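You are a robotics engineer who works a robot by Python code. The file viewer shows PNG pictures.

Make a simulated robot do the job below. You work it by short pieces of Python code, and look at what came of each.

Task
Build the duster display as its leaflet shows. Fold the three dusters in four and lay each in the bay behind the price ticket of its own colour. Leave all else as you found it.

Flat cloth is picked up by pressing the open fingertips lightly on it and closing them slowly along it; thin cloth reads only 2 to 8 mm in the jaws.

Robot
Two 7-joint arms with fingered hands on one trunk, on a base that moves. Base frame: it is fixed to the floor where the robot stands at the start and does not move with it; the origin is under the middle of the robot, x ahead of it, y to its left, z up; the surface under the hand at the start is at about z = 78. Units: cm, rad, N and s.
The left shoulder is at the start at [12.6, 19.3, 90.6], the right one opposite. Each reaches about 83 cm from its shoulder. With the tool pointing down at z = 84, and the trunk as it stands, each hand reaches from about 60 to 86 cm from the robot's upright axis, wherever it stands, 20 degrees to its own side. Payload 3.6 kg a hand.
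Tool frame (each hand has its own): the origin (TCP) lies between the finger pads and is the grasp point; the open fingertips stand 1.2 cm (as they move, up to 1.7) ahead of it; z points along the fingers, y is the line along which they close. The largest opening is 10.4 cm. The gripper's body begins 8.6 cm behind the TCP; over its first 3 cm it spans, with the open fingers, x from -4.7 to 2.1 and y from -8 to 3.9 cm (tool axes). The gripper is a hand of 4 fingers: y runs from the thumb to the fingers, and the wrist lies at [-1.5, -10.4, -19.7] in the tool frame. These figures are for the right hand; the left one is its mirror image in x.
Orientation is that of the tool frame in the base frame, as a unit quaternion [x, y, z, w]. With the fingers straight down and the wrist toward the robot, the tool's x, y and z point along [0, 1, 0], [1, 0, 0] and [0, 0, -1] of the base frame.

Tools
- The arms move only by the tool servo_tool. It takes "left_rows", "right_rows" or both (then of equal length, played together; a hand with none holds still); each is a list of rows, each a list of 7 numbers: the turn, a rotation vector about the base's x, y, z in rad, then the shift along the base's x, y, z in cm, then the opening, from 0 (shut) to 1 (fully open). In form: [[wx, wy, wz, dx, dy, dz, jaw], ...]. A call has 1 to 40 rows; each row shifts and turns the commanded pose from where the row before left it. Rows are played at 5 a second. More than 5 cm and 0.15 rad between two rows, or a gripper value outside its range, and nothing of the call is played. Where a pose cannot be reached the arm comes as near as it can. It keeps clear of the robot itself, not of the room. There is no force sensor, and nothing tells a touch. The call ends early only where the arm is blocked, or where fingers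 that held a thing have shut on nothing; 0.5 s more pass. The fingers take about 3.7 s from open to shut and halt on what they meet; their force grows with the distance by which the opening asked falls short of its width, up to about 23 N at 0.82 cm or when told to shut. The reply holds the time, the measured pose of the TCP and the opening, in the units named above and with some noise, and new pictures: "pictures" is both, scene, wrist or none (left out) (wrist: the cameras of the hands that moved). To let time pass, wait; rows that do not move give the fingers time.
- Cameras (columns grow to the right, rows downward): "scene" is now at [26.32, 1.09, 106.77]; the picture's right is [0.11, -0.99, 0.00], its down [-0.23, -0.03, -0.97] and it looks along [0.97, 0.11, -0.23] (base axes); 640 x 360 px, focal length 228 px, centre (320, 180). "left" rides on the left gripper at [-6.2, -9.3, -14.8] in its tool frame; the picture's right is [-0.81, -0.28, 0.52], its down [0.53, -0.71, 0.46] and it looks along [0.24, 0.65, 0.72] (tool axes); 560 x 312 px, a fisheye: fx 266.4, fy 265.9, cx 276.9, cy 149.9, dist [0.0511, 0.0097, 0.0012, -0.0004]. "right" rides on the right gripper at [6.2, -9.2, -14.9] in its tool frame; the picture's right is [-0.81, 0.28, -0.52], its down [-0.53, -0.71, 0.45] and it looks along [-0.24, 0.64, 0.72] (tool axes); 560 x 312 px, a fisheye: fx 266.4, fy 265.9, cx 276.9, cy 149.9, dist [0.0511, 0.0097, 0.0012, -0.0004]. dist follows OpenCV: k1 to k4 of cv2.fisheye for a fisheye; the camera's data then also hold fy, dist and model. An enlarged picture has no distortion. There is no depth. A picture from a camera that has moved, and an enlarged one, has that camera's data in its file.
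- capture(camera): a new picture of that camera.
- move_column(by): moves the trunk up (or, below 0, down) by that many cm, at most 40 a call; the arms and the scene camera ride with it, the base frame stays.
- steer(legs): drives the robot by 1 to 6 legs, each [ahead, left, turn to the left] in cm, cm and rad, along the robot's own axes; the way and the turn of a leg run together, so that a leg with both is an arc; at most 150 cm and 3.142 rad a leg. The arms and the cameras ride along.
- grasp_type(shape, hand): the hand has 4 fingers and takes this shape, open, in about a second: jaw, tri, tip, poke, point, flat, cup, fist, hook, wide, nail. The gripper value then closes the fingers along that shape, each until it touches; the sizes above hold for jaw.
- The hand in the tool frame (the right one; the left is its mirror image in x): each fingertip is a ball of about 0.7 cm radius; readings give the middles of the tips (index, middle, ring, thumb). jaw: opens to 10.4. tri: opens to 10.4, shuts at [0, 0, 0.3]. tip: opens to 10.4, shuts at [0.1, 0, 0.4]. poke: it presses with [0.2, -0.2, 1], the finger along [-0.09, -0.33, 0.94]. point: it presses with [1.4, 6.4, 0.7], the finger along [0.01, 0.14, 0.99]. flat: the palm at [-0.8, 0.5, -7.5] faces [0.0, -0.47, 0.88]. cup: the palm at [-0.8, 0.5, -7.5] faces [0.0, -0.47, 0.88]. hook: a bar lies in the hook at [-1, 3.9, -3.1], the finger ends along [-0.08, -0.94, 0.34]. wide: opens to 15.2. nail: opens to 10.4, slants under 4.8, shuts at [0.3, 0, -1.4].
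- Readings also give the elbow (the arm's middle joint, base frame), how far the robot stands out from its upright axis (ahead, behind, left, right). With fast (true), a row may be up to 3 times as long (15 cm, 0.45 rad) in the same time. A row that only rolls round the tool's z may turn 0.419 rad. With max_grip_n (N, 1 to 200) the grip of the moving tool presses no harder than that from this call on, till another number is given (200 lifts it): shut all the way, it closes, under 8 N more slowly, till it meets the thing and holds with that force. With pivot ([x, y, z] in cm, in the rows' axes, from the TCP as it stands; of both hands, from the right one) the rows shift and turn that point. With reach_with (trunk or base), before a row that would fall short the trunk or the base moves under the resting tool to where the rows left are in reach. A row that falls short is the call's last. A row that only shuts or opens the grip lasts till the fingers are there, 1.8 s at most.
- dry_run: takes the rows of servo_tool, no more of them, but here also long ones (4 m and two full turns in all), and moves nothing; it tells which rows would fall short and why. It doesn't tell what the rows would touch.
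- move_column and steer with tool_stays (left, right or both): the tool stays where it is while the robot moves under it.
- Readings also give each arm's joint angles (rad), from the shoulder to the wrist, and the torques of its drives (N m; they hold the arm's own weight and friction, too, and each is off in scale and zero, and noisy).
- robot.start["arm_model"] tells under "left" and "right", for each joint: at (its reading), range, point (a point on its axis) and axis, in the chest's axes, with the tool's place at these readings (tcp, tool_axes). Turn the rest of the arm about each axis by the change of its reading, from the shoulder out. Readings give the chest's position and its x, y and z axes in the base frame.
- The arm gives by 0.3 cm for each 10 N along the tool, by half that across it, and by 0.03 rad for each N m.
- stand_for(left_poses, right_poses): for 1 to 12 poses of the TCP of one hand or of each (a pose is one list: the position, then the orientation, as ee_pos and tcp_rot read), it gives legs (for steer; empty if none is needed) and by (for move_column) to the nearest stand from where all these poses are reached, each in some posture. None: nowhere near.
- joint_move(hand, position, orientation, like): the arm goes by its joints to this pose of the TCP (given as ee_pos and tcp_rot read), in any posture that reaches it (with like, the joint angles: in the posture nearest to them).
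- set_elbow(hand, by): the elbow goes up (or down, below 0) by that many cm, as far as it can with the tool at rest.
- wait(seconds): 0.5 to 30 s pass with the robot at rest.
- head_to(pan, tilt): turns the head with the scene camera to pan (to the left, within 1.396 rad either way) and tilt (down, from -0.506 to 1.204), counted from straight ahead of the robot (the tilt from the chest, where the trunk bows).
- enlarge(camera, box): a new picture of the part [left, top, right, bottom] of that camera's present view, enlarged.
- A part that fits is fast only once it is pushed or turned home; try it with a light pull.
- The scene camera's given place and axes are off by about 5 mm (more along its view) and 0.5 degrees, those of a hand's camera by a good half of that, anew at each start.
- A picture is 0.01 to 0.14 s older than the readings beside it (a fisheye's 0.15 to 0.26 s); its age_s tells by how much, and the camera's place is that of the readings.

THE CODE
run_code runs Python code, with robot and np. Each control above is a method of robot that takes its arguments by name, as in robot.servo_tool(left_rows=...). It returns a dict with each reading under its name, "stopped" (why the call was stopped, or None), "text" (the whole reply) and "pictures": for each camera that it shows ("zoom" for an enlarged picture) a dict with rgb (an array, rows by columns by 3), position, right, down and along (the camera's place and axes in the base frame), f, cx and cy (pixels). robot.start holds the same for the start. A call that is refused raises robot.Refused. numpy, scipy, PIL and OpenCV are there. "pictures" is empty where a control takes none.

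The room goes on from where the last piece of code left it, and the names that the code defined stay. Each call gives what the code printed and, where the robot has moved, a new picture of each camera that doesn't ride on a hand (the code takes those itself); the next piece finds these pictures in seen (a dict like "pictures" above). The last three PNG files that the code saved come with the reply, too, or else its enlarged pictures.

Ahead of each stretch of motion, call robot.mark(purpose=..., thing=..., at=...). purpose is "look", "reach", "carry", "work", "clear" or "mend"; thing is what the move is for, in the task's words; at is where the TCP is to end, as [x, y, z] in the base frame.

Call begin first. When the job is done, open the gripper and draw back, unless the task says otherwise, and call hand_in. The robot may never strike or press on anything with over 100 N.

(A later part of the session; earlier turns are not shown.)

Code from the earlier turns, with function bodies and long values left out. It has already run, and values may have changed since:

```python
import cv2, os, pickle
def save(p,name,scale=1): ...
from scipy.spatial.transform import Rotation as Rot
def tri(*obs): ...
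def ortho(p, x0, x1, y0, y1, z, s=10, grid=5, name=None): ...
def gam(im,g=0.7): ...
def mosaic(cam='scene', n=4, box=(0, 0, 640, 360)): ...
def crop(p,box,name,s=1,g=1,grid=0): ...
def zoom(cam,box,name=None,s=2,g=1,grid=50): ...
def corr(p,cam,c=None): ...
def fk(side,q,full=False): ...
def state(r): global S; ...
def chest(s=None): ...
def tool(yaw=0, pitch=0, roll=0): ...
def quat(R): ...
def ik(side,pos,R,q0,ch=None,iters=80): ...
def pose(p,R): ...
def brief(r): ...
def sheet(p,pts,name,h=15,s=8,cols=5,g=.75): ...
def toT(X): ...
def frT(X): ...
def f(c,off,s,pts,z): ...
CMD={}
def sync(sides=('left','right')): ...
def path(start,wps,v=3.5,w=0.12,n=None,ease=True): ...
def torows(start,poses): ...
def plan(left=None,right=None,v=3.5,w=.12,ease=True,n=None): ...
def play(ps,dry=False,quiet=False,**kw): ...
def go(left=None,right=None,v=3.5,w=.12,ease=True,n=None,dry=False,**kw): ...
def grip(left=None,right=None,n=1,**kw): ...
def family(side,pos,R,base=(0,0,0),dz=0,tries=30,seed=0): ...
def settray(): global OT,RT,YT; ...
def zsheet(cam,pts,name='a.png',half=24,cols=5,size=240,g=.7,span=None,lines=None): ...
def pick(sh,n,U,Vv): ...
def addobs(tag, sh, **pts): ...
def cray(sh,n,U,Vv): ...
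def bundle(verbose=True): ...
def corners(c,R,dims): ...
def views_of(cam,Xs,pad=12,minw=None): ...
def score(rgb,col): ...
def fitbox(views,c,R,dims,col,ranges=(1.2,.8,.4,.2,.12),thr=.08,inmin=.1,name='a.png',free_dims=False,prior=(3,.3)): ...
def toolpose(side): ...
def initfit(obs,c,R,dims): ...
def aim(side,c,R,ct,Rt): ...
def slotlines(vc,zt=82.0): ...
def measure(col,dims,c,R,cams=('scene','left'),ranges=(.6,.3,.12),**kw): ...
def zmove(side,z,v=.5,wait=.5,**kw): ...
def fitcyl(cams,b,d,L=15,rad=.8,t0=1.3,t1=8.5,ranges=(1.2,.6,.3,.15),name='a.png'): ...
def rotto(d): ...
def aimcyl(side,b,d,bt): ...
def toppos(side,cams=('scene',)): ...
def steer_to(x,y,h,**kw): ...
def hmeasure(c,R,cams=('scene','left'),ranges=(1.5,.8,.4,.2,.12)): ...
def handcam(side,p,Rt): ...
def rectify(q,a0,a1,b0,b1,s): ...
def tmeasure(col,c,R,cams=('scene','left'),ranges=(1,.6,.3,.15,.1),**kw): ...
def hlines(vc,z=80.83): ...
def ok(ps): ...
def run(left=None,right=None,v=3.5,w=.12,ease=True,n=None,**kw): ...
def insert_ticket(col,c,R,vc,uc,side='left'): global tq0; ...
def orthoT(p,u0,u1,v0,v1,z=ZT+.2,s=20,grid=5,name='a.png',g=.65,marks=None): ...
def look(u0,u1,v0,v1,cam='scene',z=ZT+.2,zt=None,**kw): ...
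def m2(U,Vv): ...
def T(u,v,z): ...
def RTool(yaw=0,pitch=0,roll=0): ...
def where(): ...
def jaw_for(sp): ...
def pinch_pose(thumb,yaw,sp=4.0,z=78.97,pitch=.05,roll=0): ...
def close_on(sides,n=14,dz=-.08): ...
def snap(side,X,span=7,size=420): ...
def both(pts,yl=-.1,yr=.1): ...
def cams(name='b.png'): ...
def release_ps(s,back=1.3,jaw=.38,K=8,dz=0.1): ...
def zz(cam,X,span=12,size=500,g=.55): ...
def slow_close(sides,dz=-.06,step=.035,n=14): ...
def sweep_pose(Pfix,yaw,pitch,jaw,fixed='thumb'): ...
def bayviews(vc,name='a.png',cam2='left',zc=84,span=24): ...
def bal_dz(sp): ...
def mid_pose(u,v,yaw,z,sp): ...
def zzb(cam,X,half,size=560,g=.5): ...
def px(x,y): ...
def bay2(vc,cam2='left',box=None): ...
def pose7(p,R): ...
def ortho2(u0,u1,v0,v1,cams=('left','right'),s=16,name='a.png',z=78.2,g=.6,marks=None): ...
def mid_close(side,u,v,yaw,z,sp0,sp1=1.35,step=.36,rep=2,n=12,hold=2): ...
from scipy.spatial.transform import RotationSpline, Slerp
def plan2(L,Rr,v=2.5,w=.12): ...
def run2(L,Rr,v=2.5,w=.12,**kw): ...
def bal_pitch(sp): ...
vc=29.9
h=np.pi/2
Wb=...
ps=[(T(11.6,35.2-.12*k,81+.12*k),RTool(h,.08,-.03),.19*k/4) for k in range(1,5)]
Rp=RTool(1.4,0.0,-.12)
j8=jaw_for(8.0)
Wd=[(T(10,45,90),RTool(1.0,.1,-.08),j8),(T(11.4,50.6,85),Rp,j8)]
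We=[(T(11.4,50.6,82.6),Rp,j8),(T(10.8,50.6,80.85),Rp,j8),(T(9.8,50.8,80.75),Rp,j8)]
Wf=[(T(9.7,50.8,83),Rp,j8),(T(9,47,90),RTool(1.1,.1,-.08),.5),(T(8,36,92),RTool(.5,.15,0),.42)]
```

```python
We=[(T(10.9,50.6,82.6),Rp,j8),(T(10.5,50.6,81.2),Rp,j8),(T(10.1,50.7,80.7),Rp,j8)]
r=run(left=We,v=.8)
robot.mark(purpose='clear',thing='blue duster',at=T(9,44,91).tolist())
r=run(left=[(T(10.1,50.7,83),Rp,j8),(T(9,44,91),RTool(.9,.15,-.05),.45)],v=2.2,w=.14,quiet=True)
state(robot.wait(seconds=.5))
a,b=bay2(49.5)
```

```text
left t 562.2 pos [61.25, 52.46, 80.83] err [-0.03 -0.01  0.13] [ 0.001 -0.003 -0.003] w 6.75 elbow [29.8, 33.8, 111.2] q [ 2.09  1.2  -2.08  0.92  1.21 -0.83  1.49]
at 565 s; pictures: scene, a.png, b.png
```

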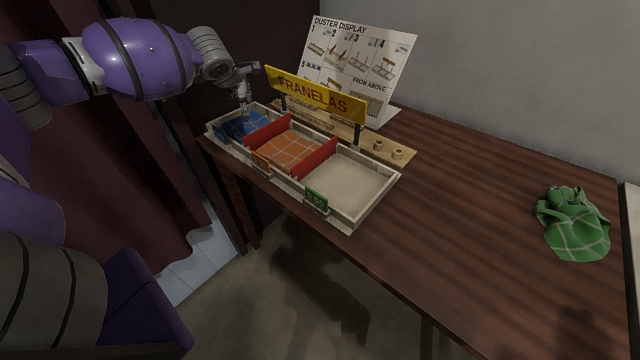

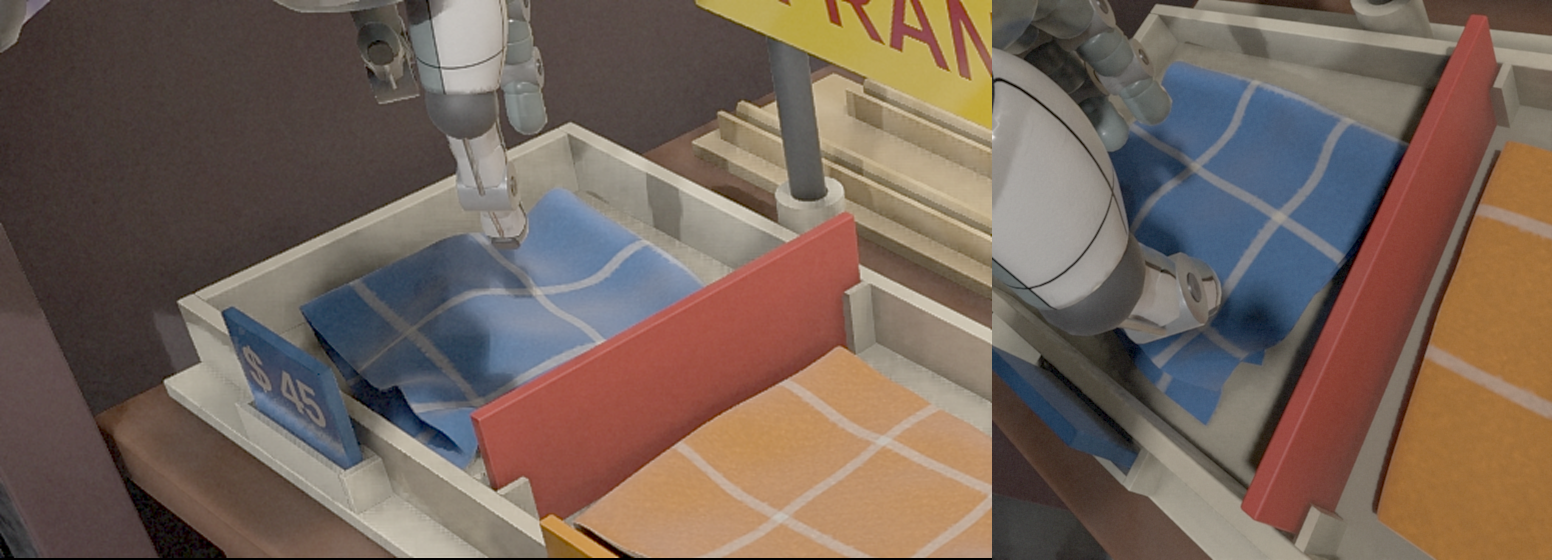

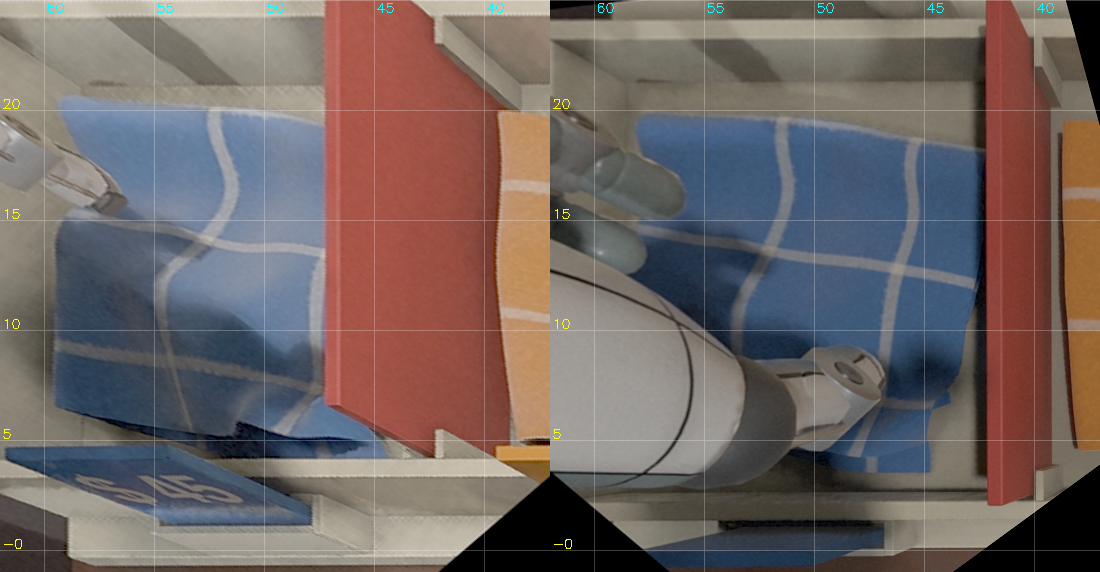

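```python
zc=views_of('left',frT([[u,v,z] for u in(3,12) for v in(42,48) for z in(79,81)]),pad=0)[0]
zg=views_of('scene',frT([[u,v,z] for u in(23,50) for v in(-46,-29) for z in(78,83)]),pad=0)[0]
zr=views_of('right',frT([[u,v,z] for u in(23,50) for v in(-46,-29) for z in(78,83)]),pad=0)[0]
save(cv2.resize(gam(zc['rgb'],.4),None,fx=1.4,fy=1.4,interpolation=cv2.INTER_CUBIC),'a.png')
A=cv2.resize(gam(zg['rgb'],.55),None,fx=2,fy=2,interpolation=cv2.INTER_CUBIC)[:,240:1040]; B=cv2.resize(gam(zr['rgb'],.55),(720,720),interpolation=cv2.INTER_CUBIC)
save(np.hstack([A,B]),'b.png')
save(np.hstack([orthoT(z,20,54,-50,-26,z=78.3,s=22,name=None) for z in(zg,zr)]),'c.png')
```

```text
at 565 s; pictures: a.png, b.png, c.png
```

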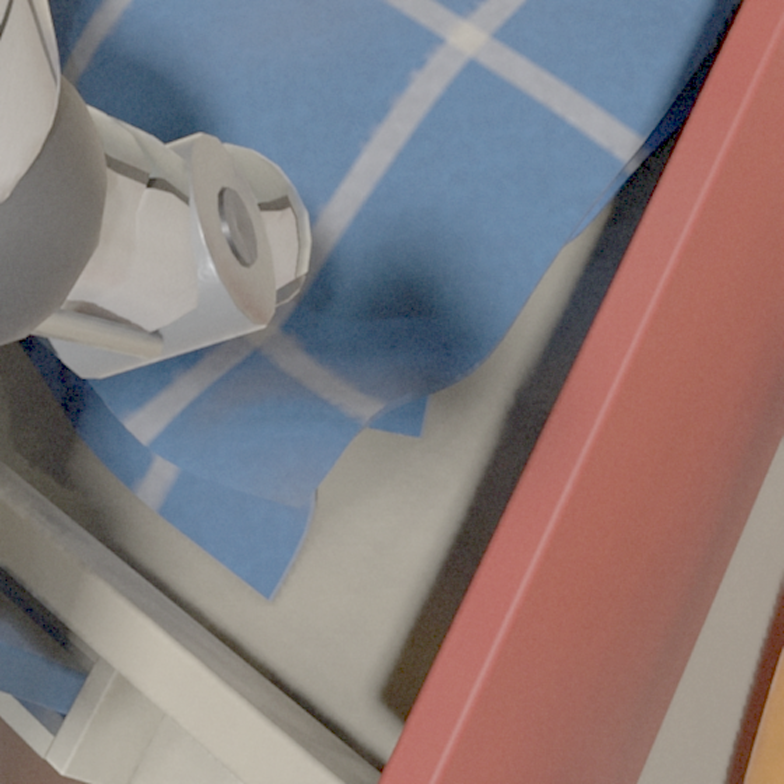

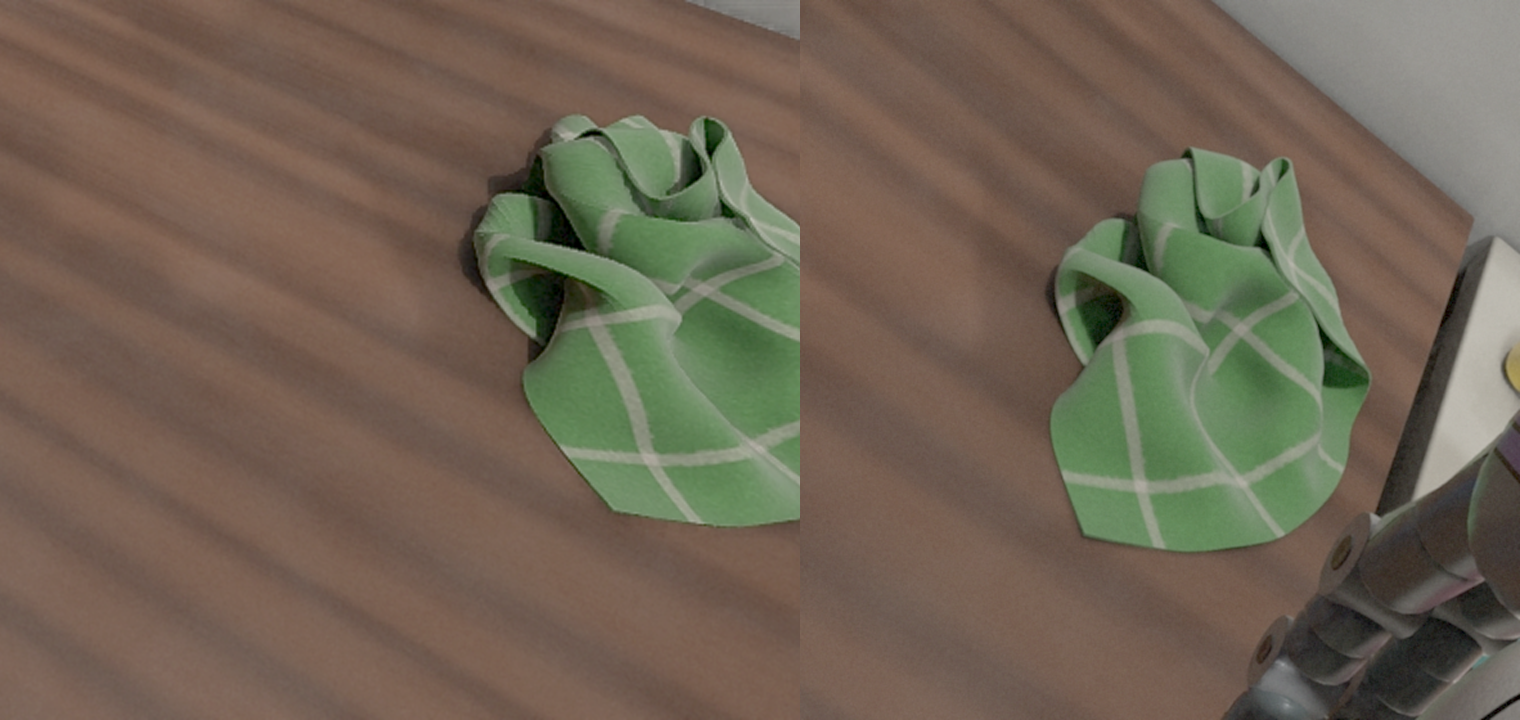

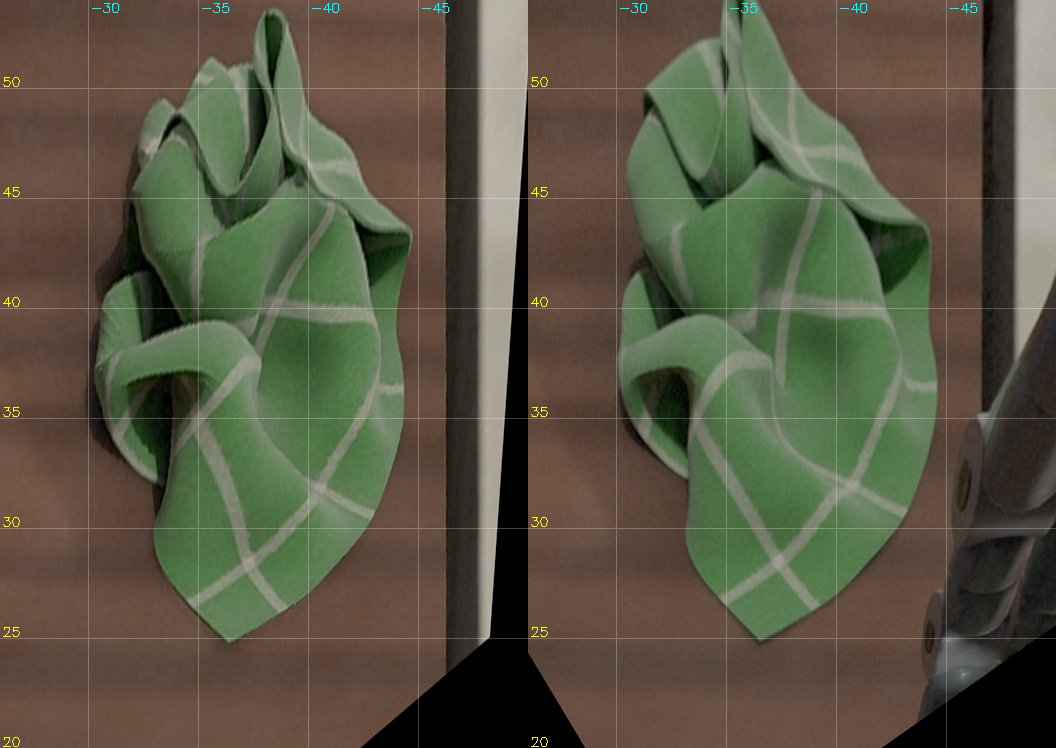

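```python
yG=-.5; th=np.array([25.75,-36.75]); c=th+2.8*np.array([np.cos(yG),np.sin(yG)]); uG,vG=c
robot.mark(purpose='reach',thing='green duster (near corner)',at=T(uG,vG,79.15).tolist())
r=robot.steer(legs=[[3,-10,0]]); state(r); sync(); print(r['stopped'],S['robot x, y, heading'])
r=robot.head_to(pan=0.1,tilt=.72); state(r)
j=jaw_for(5.6)
WL=[(T(10,10,93),RTool(.2,.1,0),j),(T(16,-20,90),RTool(-.35,.05),j),mid_pose(uG-1,vG+.8,yG,84,5.6)]
WR=[(T(4,-54,94),RTool(0,0),.42)]
print(ok(plan(left=WL+[mid_pose(uG,vG,yG,79.1,5.6)],right=WR,v=3.4)))
r=run(left=WL,right=WR,v=3.4)
state(robot.wait(seconds=.5))
ortho2(22,38,-46,-30,cams=('scene','left','right'),s=30,z=78.2,marks=[th,c+2.8*np.array([np.cos(yG),np.sin(yG)])+.9*np.array([-np.sin(yG),np.cos(yG)]),c+2.8*np.array([np.cos(yG),np.sin(yG)])-.9*np.array([-np.sin(yG),np.cos(yG)])])
```

```text
None [6.6, -22.1, -0.086]
True
left t 574.4 pos [70.79, -36.69, 83.99] err [-0.   -0.03 -0.02] [0.002 0.004 0.   ] w 4.23 elbow [47.1, -6.1, 110.5] q [ 2.06  0.09 -1.82  1.09  1.2  -0.77  0.74]
right t 574.4 pos [46.22, -51.27, 94.05] err [-0.02  0.05  0.05] [0.001 0.001 0.005] w 4.17 elbow [15.9, -73.0, 113.5] q [ 2.27  1.48 -1.7   2.48 -2.1   1.24 -2.05]
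at 575 s; pictures: scene, a.png
```

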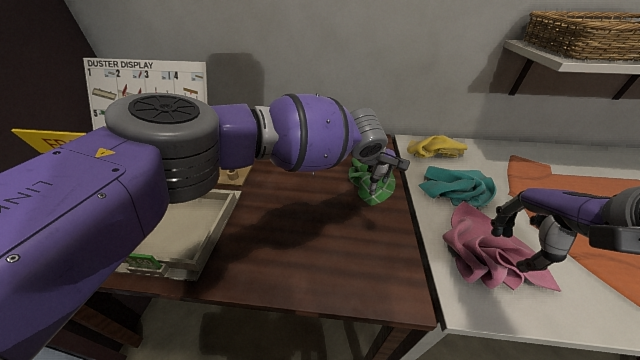

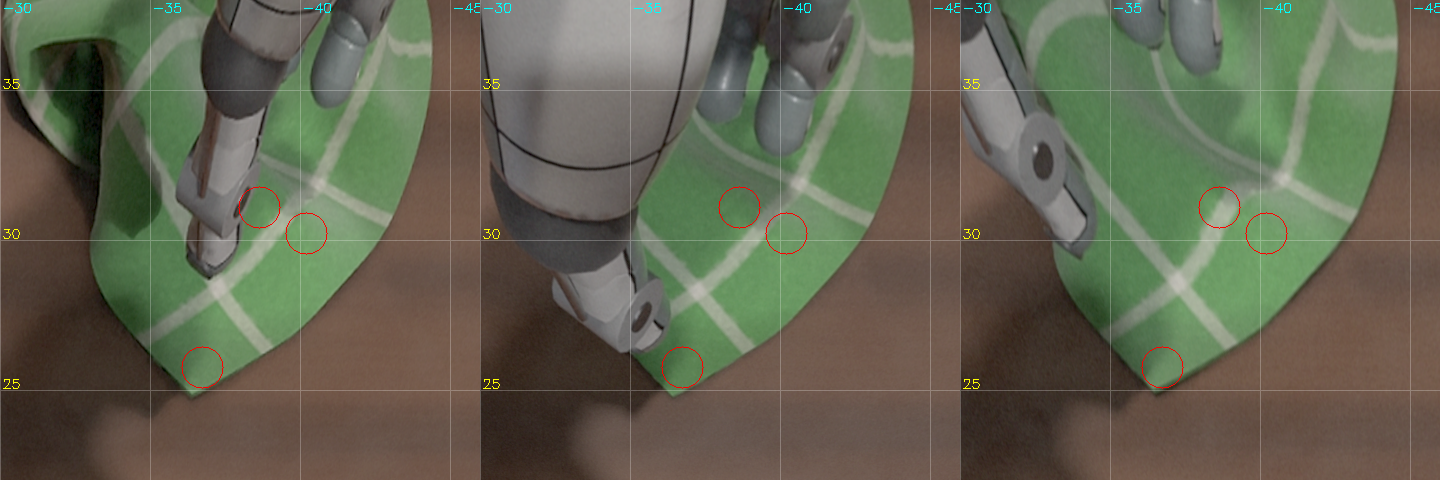

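```python
r=run(left=[mid_pose(uG,vG,yG,81,5.6),mid_pose(uG,vG,yG,79.7,5.6)],v=1.3,quiet=True)
r=run(left=[mid_pose(uG,vG,yG,79.12,5.6)],v=.3)
robot.mark(purpose='work',thing='green duster (pinch the corner)',at=T(uG,vG,79.1).tolist())
def bal_pitch(sp): return float(np.interp(sp,[1.4,2,3,4.5,6,7.5,9],[.055,.055,.05,.033,.018,.012,.01]))
r=mid_close('left',uG,vG,yG,79.1,5.6,n=10)
save(np.hstack([zz(c,T(uG,vG,78.5),10) for c in('scene','left','right')]),'a.png')
```

```text
left t 577.0 pos [71.76, -37.52, 79.32] err [0.04 0.03 0.19] [0.002 0.004 0.003] w 4.23 elbow [46.3, -8.7, 107.1] q [ 1.95  0.   -1.82  0.9   1.19 -0.7   0.65]
left t 581.9 pos [71.77, -37.6, 79.14] err [ 0.05 -0.05  0.14] [0.001 0.003 0.003] w 0.87 elbow [46.3, -8.1, 107.0] q [ 1.94  0.03 -1.83  0.95  1.12 -0.66  0.72]
[[-0.78, 1.0, 0.43], [0.81, 0.78, 0.13], [2.54, -0.45, -6.62], [-0.04, -0.5, 0.12]]
at 582 s; pictures: scene, a.png
```

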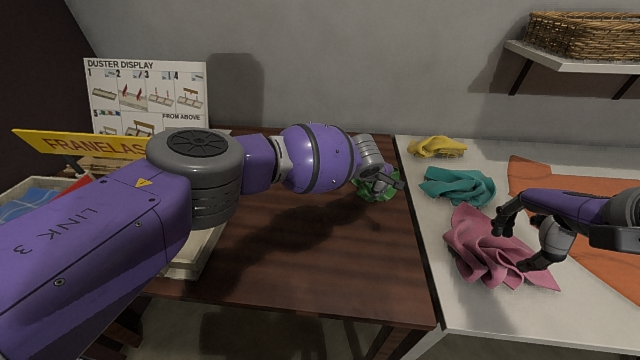

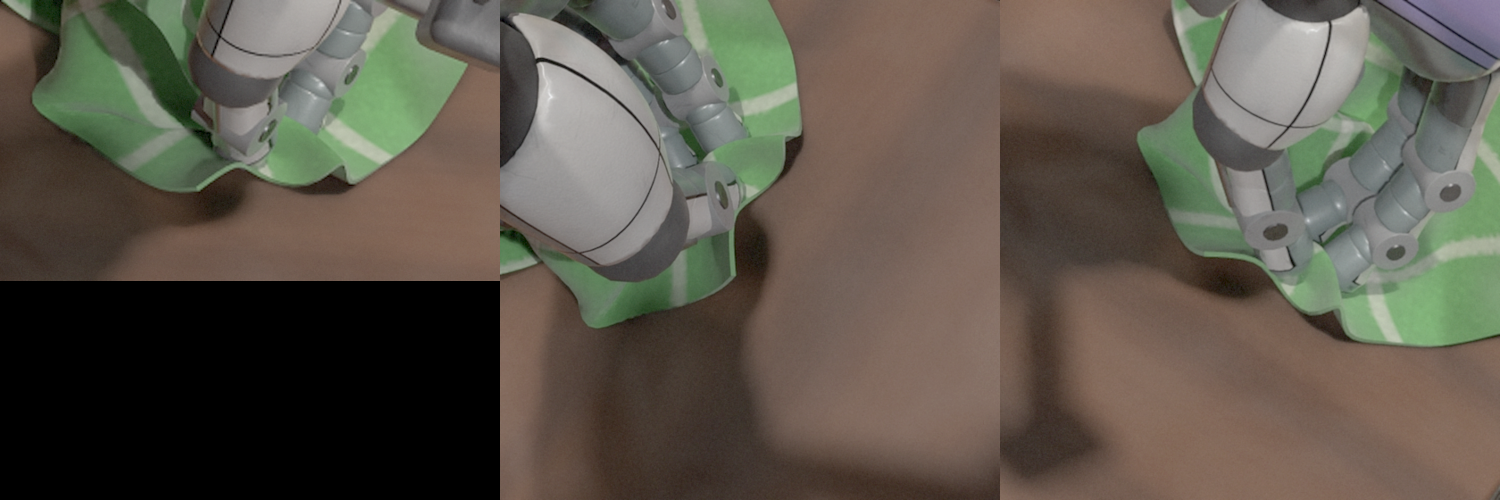

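```python
robot.mark(purpose='work',thing='green duster (open it out)',at=T(7,-16,88).tolist())
r=run(left=[(T(27,-36.5,84),RTool(yG,.03)),(T(18,-27,89),RTool(-.45,0)),(T(7,-16,88),RTool(-.35,0))],v=2.3,max_grip_n=10)
state(robot.wait(seconds=.5))
cams()
ortho2(8,52,-48,-10,cams=('scene','left','right'),s=13)
```

```text
left t 586.2 pos [52.47, -13.73, 87.93] err [-0.01 -0.01 -0.07] [ 0.003  0.002 -0.002] w 0.67 elbow [37.3, 19.5, 114.2] q [ 2.24  0.99 -1.91  2.35  0.84 -1.07  1.23]
at 587 s; pictures: scene, b.png, a.png
```

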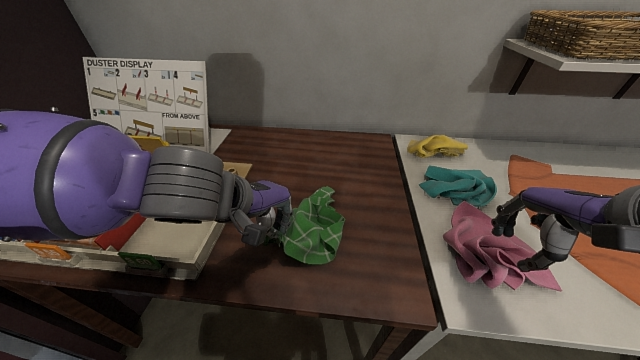

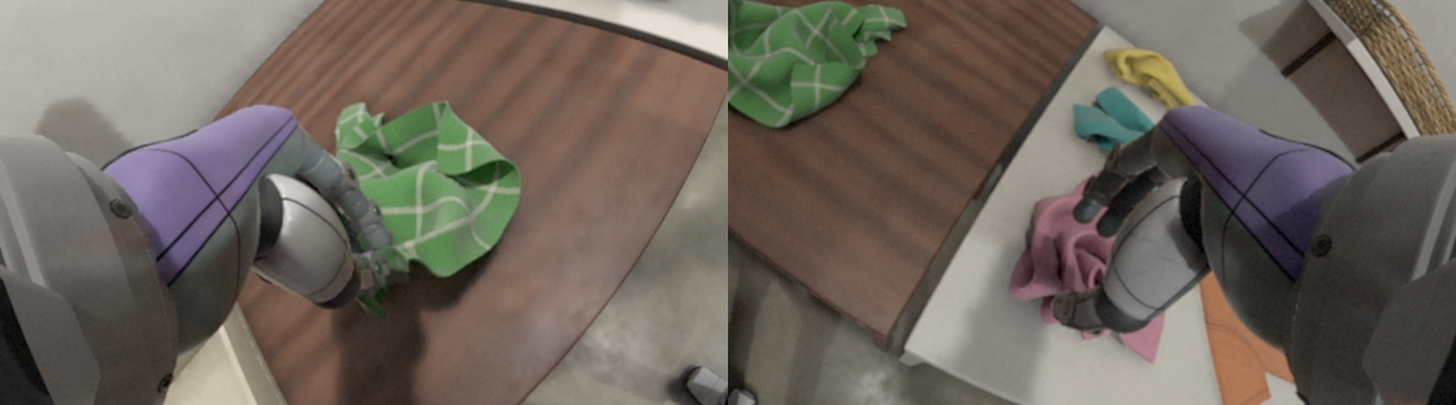

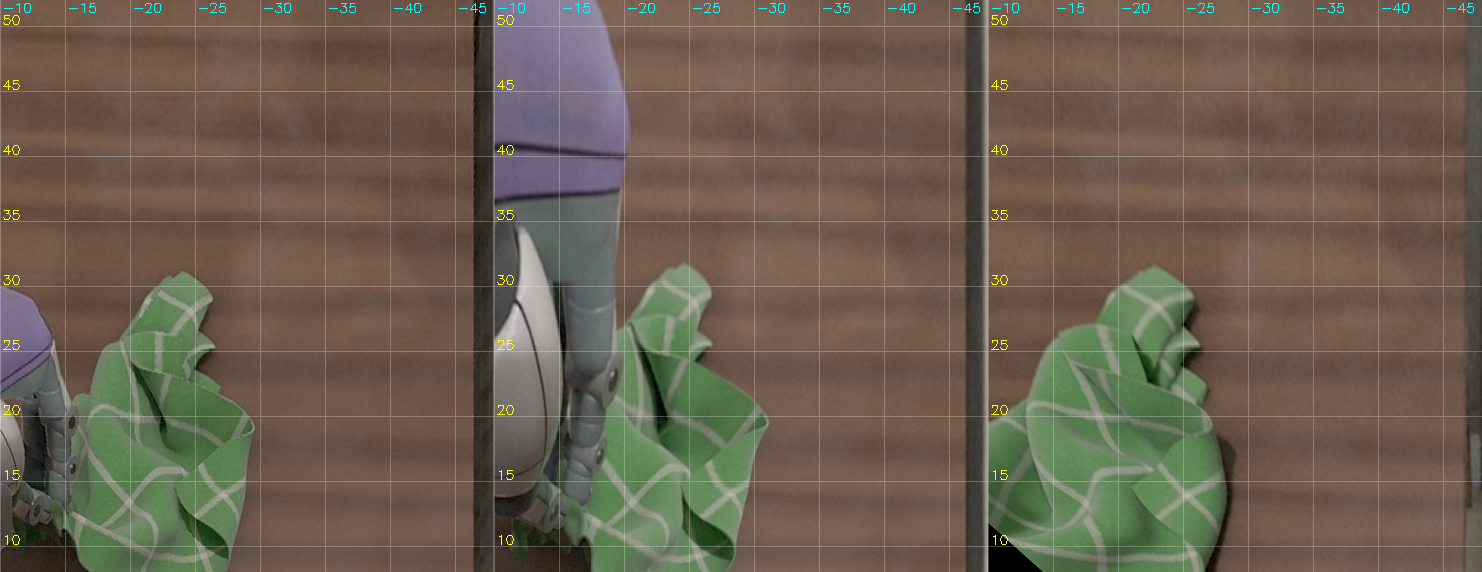

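```python
X=T(15,-23,80)
ia,za=zzb('scene',X,(10,7,3),size=700,g=.5); ib,zb=zzb('left',X,(9,7,3),size=700,g=.5); ic,zc=zzb('right',X,(9,7,3),size=700,g=.5)
save(np.hstack([ia,ib]),'a.png'); save(ic,'b.png')
```

```text
at 587 s; pictures: a.png, b.png
```

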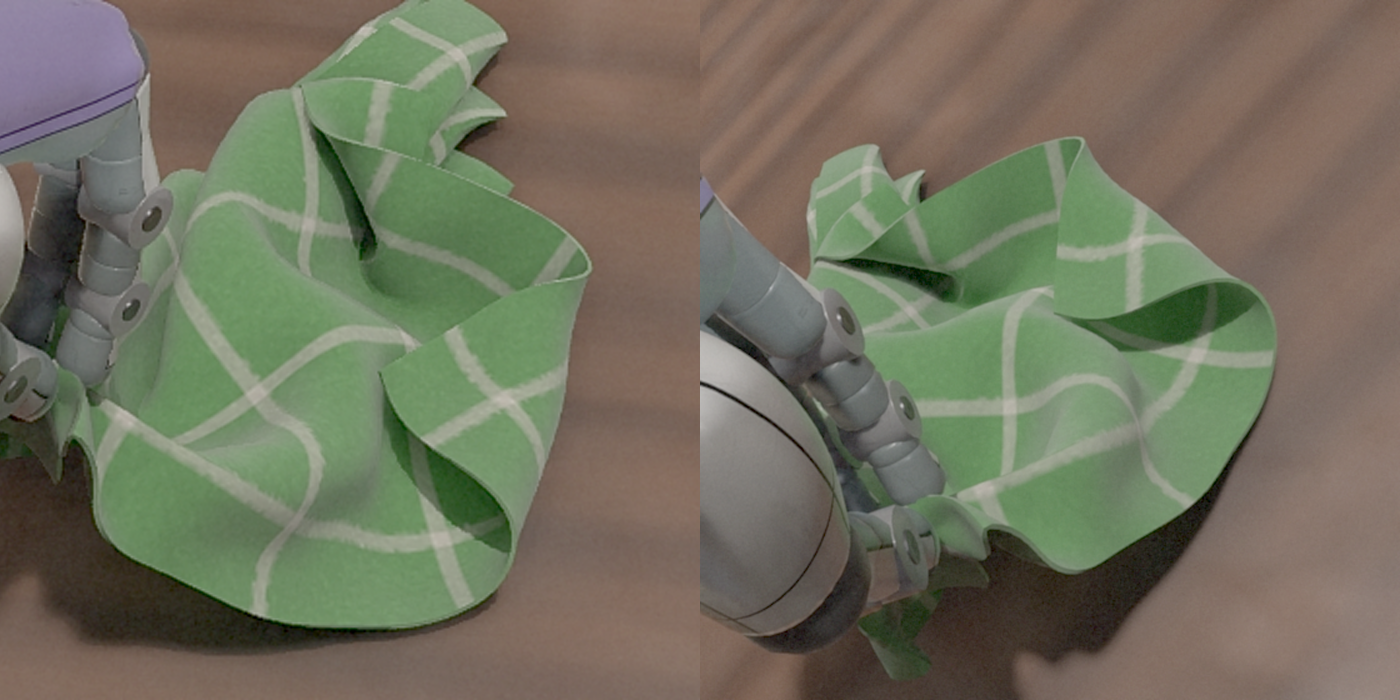

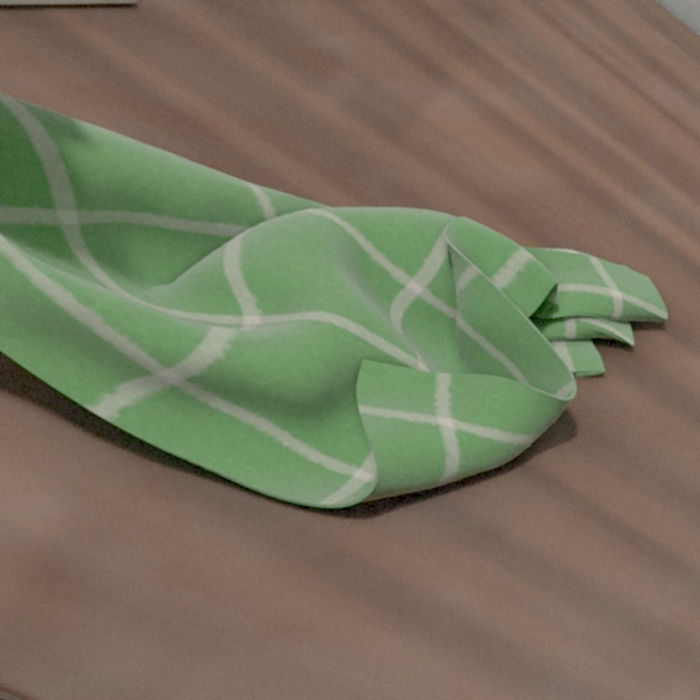

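```python
s_=700/360; off=(640*s_-700)/2
def pa_(x,y): return ((x+off)/s_,y/s_)
def pb_(x,y): return ((x-700)*.8,y*.8)
def pc_(x,y): return (x*.8,y*.8)
pts={'tip':((381,373),(1056,313),(361,361)),'cross':((503,398),(1136,244),(445,419)),'e1 line':((427,443),(1134,311),(360,410)),'e2 line':((452,329),(1058,251),(443,372)),'e1 20.5':((466,603),(1274,359),(328,501)),'under cross':((440,541),(1197,354),None),'e2 8.8':((571,240),(1052,141),None),'below':((405,340),(1050,292),(425,365)),'e1 14.6':((259,614),(1194,503),(100,412))}
GP={}
for n,(p1,p2,p3) in pts.items():
    obs=[(za,*pa_(*p1)),(zb,*pb_(*p2))]+([(zc,*pc_(*p3))] if p3 else [])
    X,e=tri(*obs); GP[n]=toT(X); print(n,toT(X),e)
```

```text
tip [ 12.36 -23.7   81.24] [0.04, 0.02, 0.05]
cross [ 12.21 -27.11  80.81] [0.04, 0.1, 0.13]
e1 line [ 10.56 -25.17  80.76] [0.03, 0.05, 0.06]
e2 line [ 14.07 -25.53  81.22] [0.04, 0.06, 0.09]
e1 20.5 [  7.07 -26.56  78.94] [0.06, 0.13, 0.18]
under cross [  9.13 -25.68  78.39] [0.05, 0.05]
e2 8.8 [ 17.1  -28.74  81.81] [0.03, 0.03]
below [ 14.14 -24.33  80.4 ] [0.15, 0.35, 0.35]
e1 14.6 [  5.3  -21.44  80.59] [0.08, 0.1, 0.14]
at 587 s; pictures: none, as the robot has not moved
```

```python
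robot.mark(purpose='work',thing='green duster (unfurl it)',at=T(10,-17,111).tolist())
r=run(left=[(T(9,-17,98),RTool(-.35,0)),(T(10,-17,111),RTool(-.4,-.1))],v=2.6,max_grip_n=10)
state(robot.wait(seconds=.7))
p=robot.capture(camera='scene')['pictures']['scene']
X=T(11,-19,92)
ia,za=zzb('scene',X,(8,10,14),size=700,g=.5); ib,zb=zzb('left',X,(8,10,14),size=700,g=.5)
save(np.hstack([ia,ib]),'a.png'); cams()
```

```text
left t 589.7 pos [55.39, -14.96, 110.96] err [ 0.01  0.01 -0.04] [ 0.003 -0.     0.004] w 0.67 elbow [37.7, 16.0, 124.4] q [ 2.63  0.84 -1.58  1.96  1.66 -1.39  0.78]
at 593 s; pictures: scene, a.png, b.png
```

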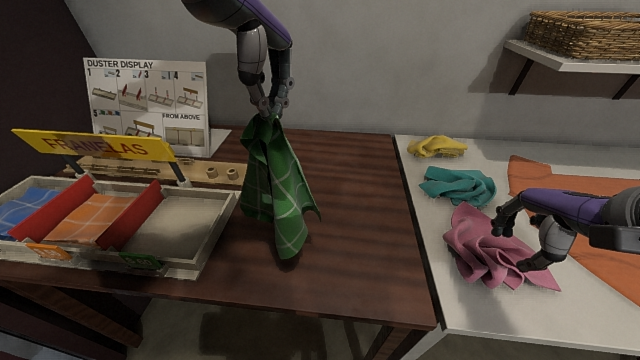

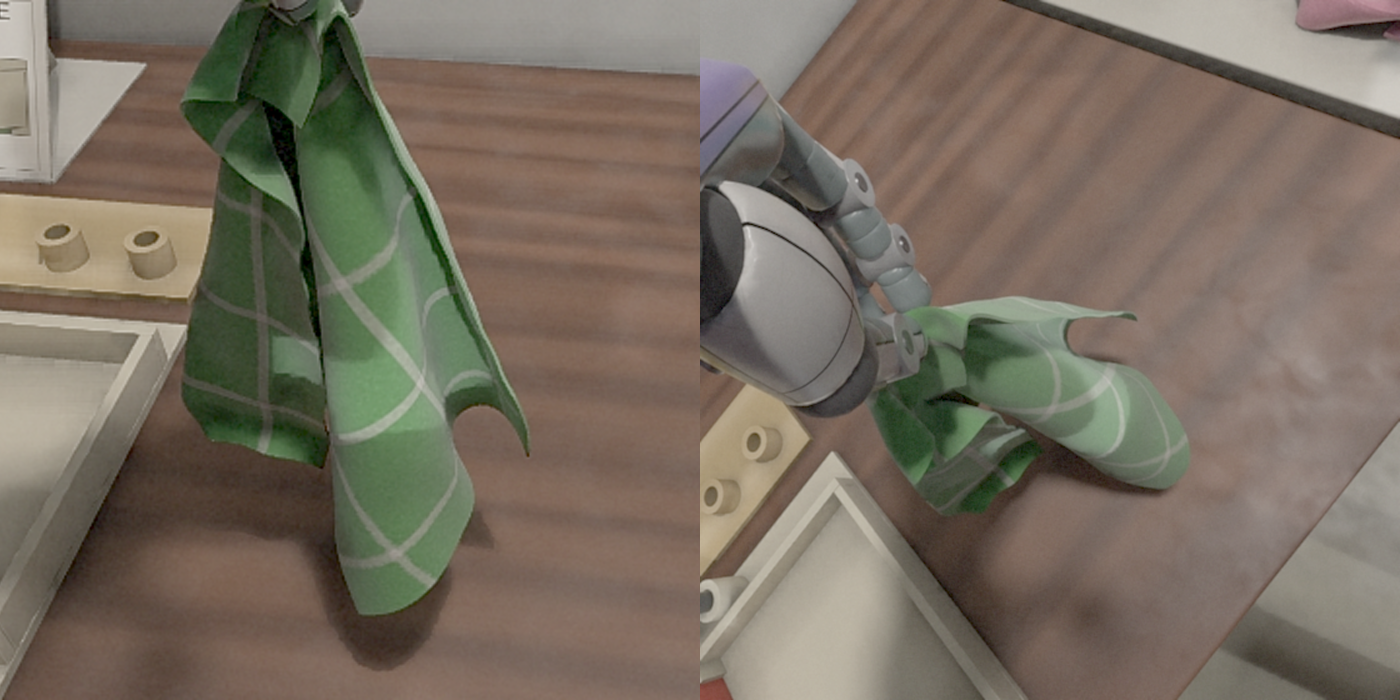

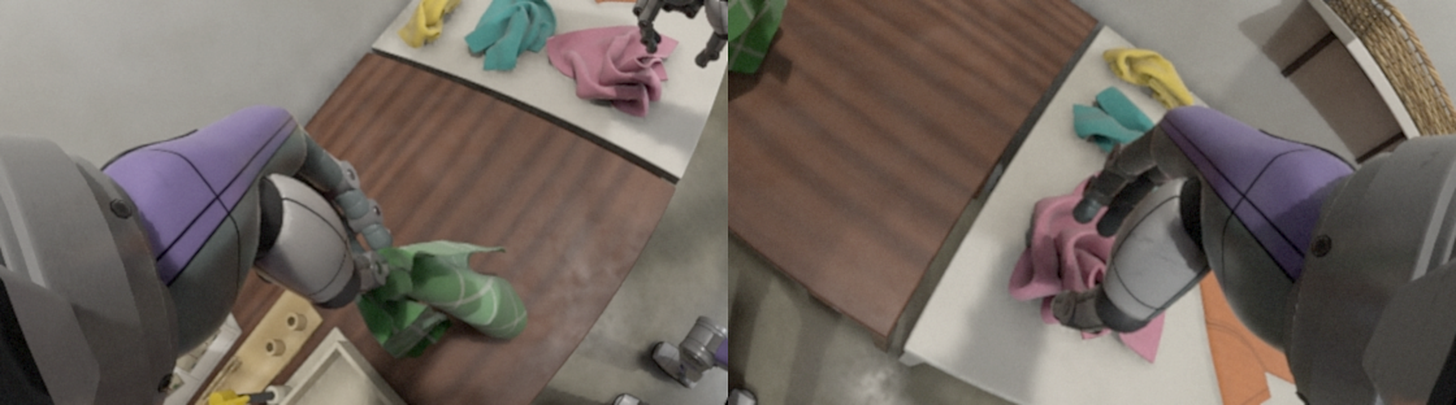

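```python
za2=corr(robot.enlarge(camera='scene',box=[285,175,335,230])['pictures']['zoom'],'scene')
Xg,e=tri((za,*pa_(527,456)),(zb,*pb_(1137,320))); print('tip',toT(Xg),e)
zb2=views_of('left',np.array([Xg+[a,b,c] for a in(-3,5) for b in(-2,5) for c in(0,8)]),pad=0)[0]
A=cv2.resize(gam(za2['rgb'],.5),None,fx=2,fy=2,interpolation=cv2.INTER_CUBIC)[:,280:1000]; B=cv2.resize(gam(zb2['rgb'],.5),(720,720),interpolation=cv2.INTER_CUBIC)
save(np.hstack([A,B]),'a.png')
```

```text
tip [ 10.04 -24.27  88.27] [0.01, 0.01]
at 593 s; pictures: a.png
```

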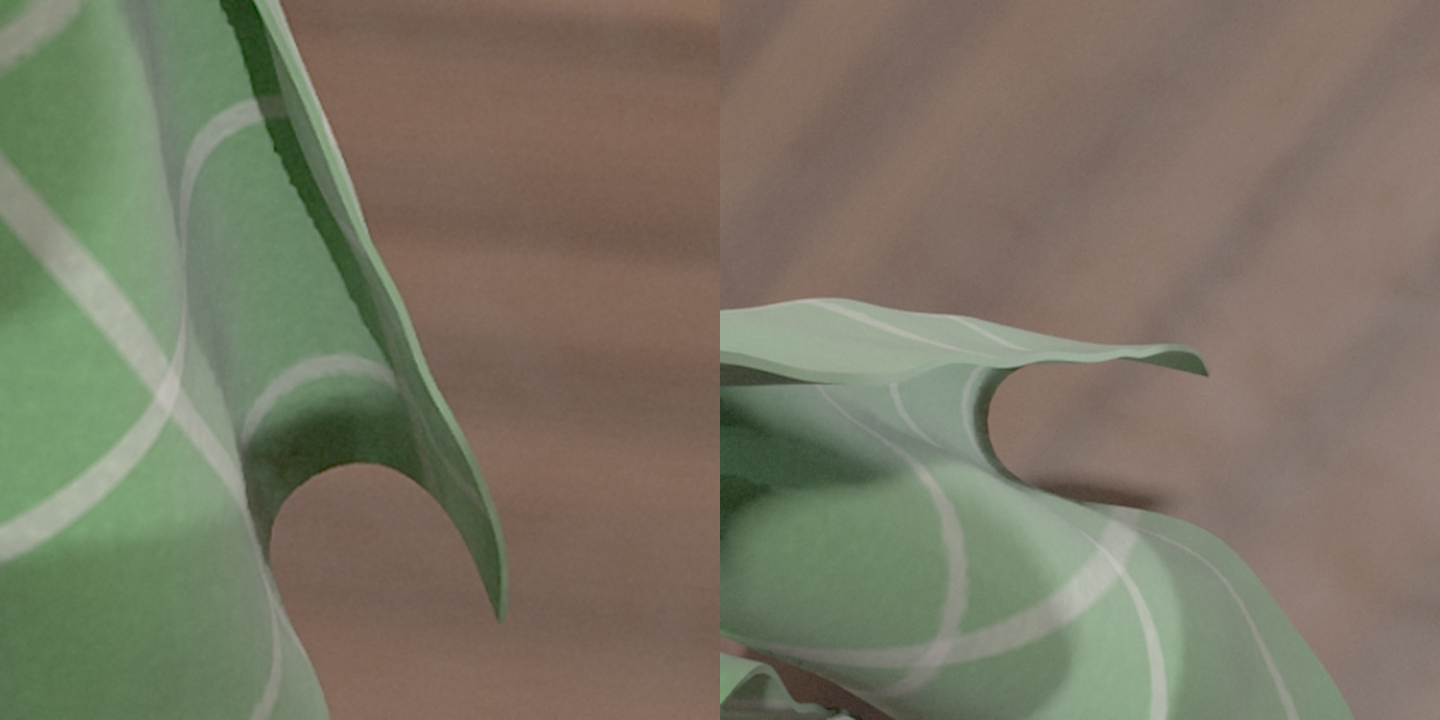

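```python
r1=Xg-za2['position']; r2=Xg-zb2['position']; nrm=np.cross(r1,r2); nrm/=np.linalg.norm(nrm)
if (toT(Xg+nrm)-toT(Xg))[1]>0: nrm=-nrm
e1=np.array(S['left_ee_pos'])-Xg; e1-=nrm*(e1@nrm); e1/=np.linalg.norm(e1)
d=np.cross(e1,nrm); d*=np.sign(d[0])
vT=lambda w:(toT(Xg+w)-toT(Xg)).round(2)
print('n',vT(nrm),'e1',vT(e1),'d',vT(d))
# epipolar match of the edge
def edge_pt(pix,Lpix):
    best=None
    for k in range(len(Lpix)-1):
        for t in np.linspace(0,1,30):
            q=np.array(Lpix[k])*(1-t)+np.array(Lpix[k+1])*t
            X,e=tri((za2,(pix[0]+280)/2,pix[1]/2),(zb2,(q[0]-720)*560/720,q[1]*560/720))
            if best is None or e[0]<best[1]: best=(X,e[0])
    return best
Lp=[(1208,374),(1190,352),(1160,350),(1100,357),(1040,360),(960,372),(880,378),(800,366),(722,357)]
for pix in[(497,530),(465,450),(420,360),(370,255),(310,110)]:
    X,e=edge_pt(pix,Lp); print(pix,toT(X),e,'along',((X-Xg)@e1).round(1),'n',((X-Xg)@nrm).round(1),'d',((X-Xg)@d).round(1))
def clampR(tilt):
    z=d*np.cos(tilt)-e1*np.sin(tilt); y=nrm; return np.stack([np.cross(y,z),y,z],1)
tg=Xg+e1*2.6+d*1.9+nrm*.3
for tilt in(0,.3,.5):
    Rc=clampR(tilt); zc_=Rc[:,2]
    Rm=Slerp([0,1],Rot.from_matrix([CMD['right'][1],Rc]))([.55]).as_matrix()[0]
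    W=[(T(-1,-38,94),Rm,jaw_for(4.5)),(tg-zc_*8,Rc),(tg,Rc)]
    print(tilt,'wrist',toT(tg+Rc@np.array([-1.5,-10.4,-19.7])),'cam',toT(tg+Rc@np.array([6.2,-9.2,-14.9])),ok(plan(right=W,v=3,w=.14)))
```

```text
n [ 0.34 -0.92  0.19] e1 [0.03 0.22 0.98] d [ 0.94  0.32 -0.1 ]
(497, 530) [  9.92 -24.16  90.34] 0.0 along 2.0 n 0.3 d -0.3
(465, 450) [  9.1  -23.78  92.98] 0.0 along 4.7 n 0.1 d -1.2
(420, 360) [  9.87 -23.08  93.9 ] 0.0 along 5.7 n -0.1 d -0.4
(370, 255) [  9.63 -22.47  96.13] 0.0 along 8.0 n -0.3 d -0.6
(310, 110) [  9.18 -21.84  99.07] 0.0 along 11.0 n -0.4 d -1.1
DRY RUN: right hand would fall short: row 2, 3, 4, 5, 6, 7, 8, 9, 10, 11, 12, 13 (row 2: joint 4 at its end (1 is at the shoulder); short by 0.7 cm and 0.035 rad; another posture of the arm reaches the last pose; with reach_with the robot looks for a place from which the rows are in reach)
right fingertips at the last pose, as now bent (base frame): [[58.0, -23.8, 92.1], [57.9, -24.3, 90.4], [51.2, -22.6, 88.7], [56.4, -18.6, 90.0]]
0 wrist [-10.08 -20.45  89.21] cam [ -4.91 -18.34  96.46] False
DRY RUN: right hand would fall short: row 2, 3, 4, 5, 6, 7, 8, 9, 10, 11, 12 (row 2: joint 4 at its end (1 is at the shoulder); short by 0.9 cm and 0.035 rad; another posture of the arm reaches the last pose; with reach_with the robot looks for a place from which the rows are in reach)
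right fingertips at the last pose, as now bent (base frame): [[58.2, -23.8, 91.9], [57.7, -24.4, 90.4], [50.8, -22.4, 90.4], [56.3, -18.7, 89.9]]
0.3 wrist [ -9.47 -19.03  94.91] cam [ -2.42 -16.64 100.23] False
DRY RUN: right hand would fall short: row 2, 3, 4, 5, 6, 7, 8, 9, 10 (row 2: joint 4 at its end (1 is at the shoulder); short by 1.2 cm and 0.052 rad; another posture of the arm reaches the last pose; with reach_with the robot looks for a place from which the rows are in reach)
right fingertips at the last pose, as now bent (base frame): [[58.4, -23.8, 91.7], [57.5, -24.4, 90.4], [50.9, -22.1, 91.6], [56.3, -18.7, 89.9]]
0.5 wrist [ -8.17 -17.82  98.43] cam [ -0.19 -15.41 102.2 ] False
at 593 s; pictures: scene
```

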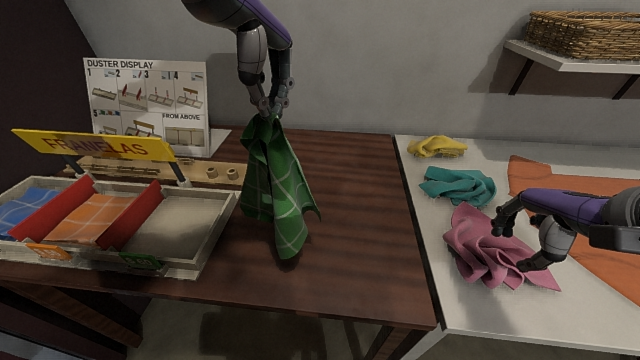

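```python
Rc=Rot.from_rotvec(e1*.45).as_matrix()@clampR(.25); zc_=Rc[:,2]
tg=Xg+e1*2.7+d*1.6+nrm*.2
def via(f): return Slerp([0,1],Rot.from_matrix([CMD['right'][1],Rc]))([f]).as_matrix()[0]
jo=jaw_for(5.4)
W=[(T(13,-43,91),via(.45),jo),(T(9,-34,91.5),via(.85),jo),(tg-zc_*6.5,Rc,jo)]
print(vT(zc_),toT(tg),toT(tg-zc_*6.5),ok(plan(right=W+[(tg,Rc,jo)],v=3,w=.14)))
robot.mark(purpose='reach',thing='green duster (second corner)',at=tg.tolist())
r=run(right=W,v=3,w=.14)
state(robot.wait(seconds=.5))
ia,za=zzb('scene',tg,(5,5,6),size=520,g=.5); ib,zb=zzb('left',tg,(5,5,6),size=520,g=.5); ic,zc=zzb('right',tg,(4,4,5),size=520,g=.5)
save(np.hstack([ia,ib,ic]),'a.png')
```

```text
DRY RUN: right hand would fall short: row 8, 9, 10, 11, 12, 13, 14, 15 (row 8: joint 5 at its end (1 is at the shoulder); short by 1.0 cm and 0.052 rad; another posture of the arm reaches the last pose; with reach_with the robot looks for a place from which the rows are in reach)
right fingertips at the last pose, as now bent (base frame): [[58.9, -23.0, 91.8], [58.5, -23.6, 90.3], [51.5, -24.9, 90.7], [54.8, -19.1, 90.2]]
[ 0.67  0.62 -0.41] [ 11.7  -23.35  90.78] [  7.33 -27.35  93.46] False
DRY RUN: right hand would fall short: row 8, 9, 10, 11, 12, 13 (row 8: joint 5 at its end (1 is at the shoulder); short by 2.0 cm and 0.105 rad; another posture of the arm reaches the last pose; with reach_with the robot looks for a place from which the rows are in reach)
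right fingertips at the last pose, as now bent (base frame): [[54.2, -26.5, 94.5], [53.9, -27.2, 93.0], [46.9, -28.4, 93.4], [50.2, -22.7, 92.9]]
Traceback (most recent call last):
  File "code192", line 8, in <module>
    r=run(right=W,v=3,w=.14)
  File "code80", line 11, in run
    if not ok(ps): raise RuntimeError('not reachable')
                   ^^^^^^^^^^^^^^^^^^^^^^^^^^^^^^^^^^^
RuntimeError: not reachable
at 593 s; pictures: scene
```

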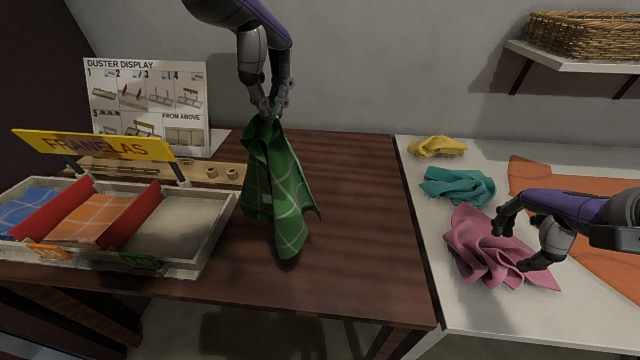

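```python
import io,contextlib
def okq(ps):
    with contextlib.redirect_stdout(io.StringIO()) as f: g=ok(ps)
    return g,f.getvalue()[:130].replace('\n',' ')
P0,R0,_=CMD['left']
res=[]
for (lu,lv,dy) in[(18,-24,.4),(22,-26,.4),(22,-26,.7),(18,-30,.7),(24,-30,.4)]:
    P1=T(lu,lv,113); Rz=Rot.from_euler('z',dy).as_matrix()
    for mis,tilt in[(.3,.3),(.3,.55)]:
        Rc=Rz@Rot.from_rotvec(e1*mis).as_matrix()@clampR(tilt); zc_=Rc[:,2]
        t2=P1+Rz@(Xg+e1*2.7+d*1.6+nrm*.2-P0)
        def via(f): return Slerp([0,1],Rot.from_matrix([CMD['right'][1],Rc]))([f]).as_matrix()[0]
        W=[(T(13,-48,93),via(.35),jo),(t2-zc_*7,Rc,jo),(t2,Rc,jo)]
        Rh=RTool(.1,-.25); Rmid=Slerp([0,1],Rot.from_matrix([Rc,Rh]))([.5]).as_matrix()[0]
        Wr=[(T(lu-3,-37,99),Rmid),(T(5,-36,104),Rh),(T(-5.5,-35,102),RTool(.1,-.4))]
        print(lu,lv,dy,mis,tilt,toT(t2),okq(plan(right=W,v=3,w=.14)),okq(plan(right=W+Wr,v=3,w=.14))[0])
```

```text
18 -24 0.4 0.3 0.3 [ 22.04 -29.19  92.78] (False, 'DRY RUN: right hand would fall short: row 11, 12, 13, 14 (row 11: joint 5 at its end (1 is at the shoulder); short by 0.8 cm and 0') False
18 -24 0.4 0.3 0.55 [ 22.04 -29.19  92.78] (False, 'DRY RUN: right hand would fall short: row 12, 13, 14 (row 12: joint 5 at its end (1 is at the shoulder); short by 1.1 cm and 0.0 r') False
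22 -26 0.4 0.3 0.3 [ 26.04 -31.19  92.78] (False, 'DRY RUN: right hand would fall short: row 13, 14 (row 13: joint 5 at its end (1 is at the shoulder); short by 2.4 cm and 0.0 rad; ') False
22 -26 0.4 0.3 0.55 [ 26.04 -31.19  92.78] (False, 'DRY RUN: right hand would fall short: row 13, 14 (row 13: joint 5 at its end (1 is at the shoulder); short by 0.9 cm and 0.0 rad; ') False
22 -26 0.7 0.3 0.3 [ 27.39 -29.76  92.78] (True, '') True
22 -26 0.7 0.3 0.55 [ 27.39 -29.76  92.78] (True, '') True
18 -30 0.7 0.3 0.3 [ 23.39 -33.76  92.78] (True, '') True
18 -30 0.7 0.3 0.55 [ 23.39 -33.76  92.78] (True, '') True
24 -30 0.4 0.3 0.3 [ 28.04 -35.19  92.78] (True, '') True
24 -30 0.4 0.3 0.55 [ 28.04 -35.19  92.78] (False, 'DRY RUN: right hand would fall short: row 14 (row 14: joint 5 at its end (1 is at the shoulder); short by 0.5 cm and 0.0 rad; anot') True
at 593 s; pictures: scene
```

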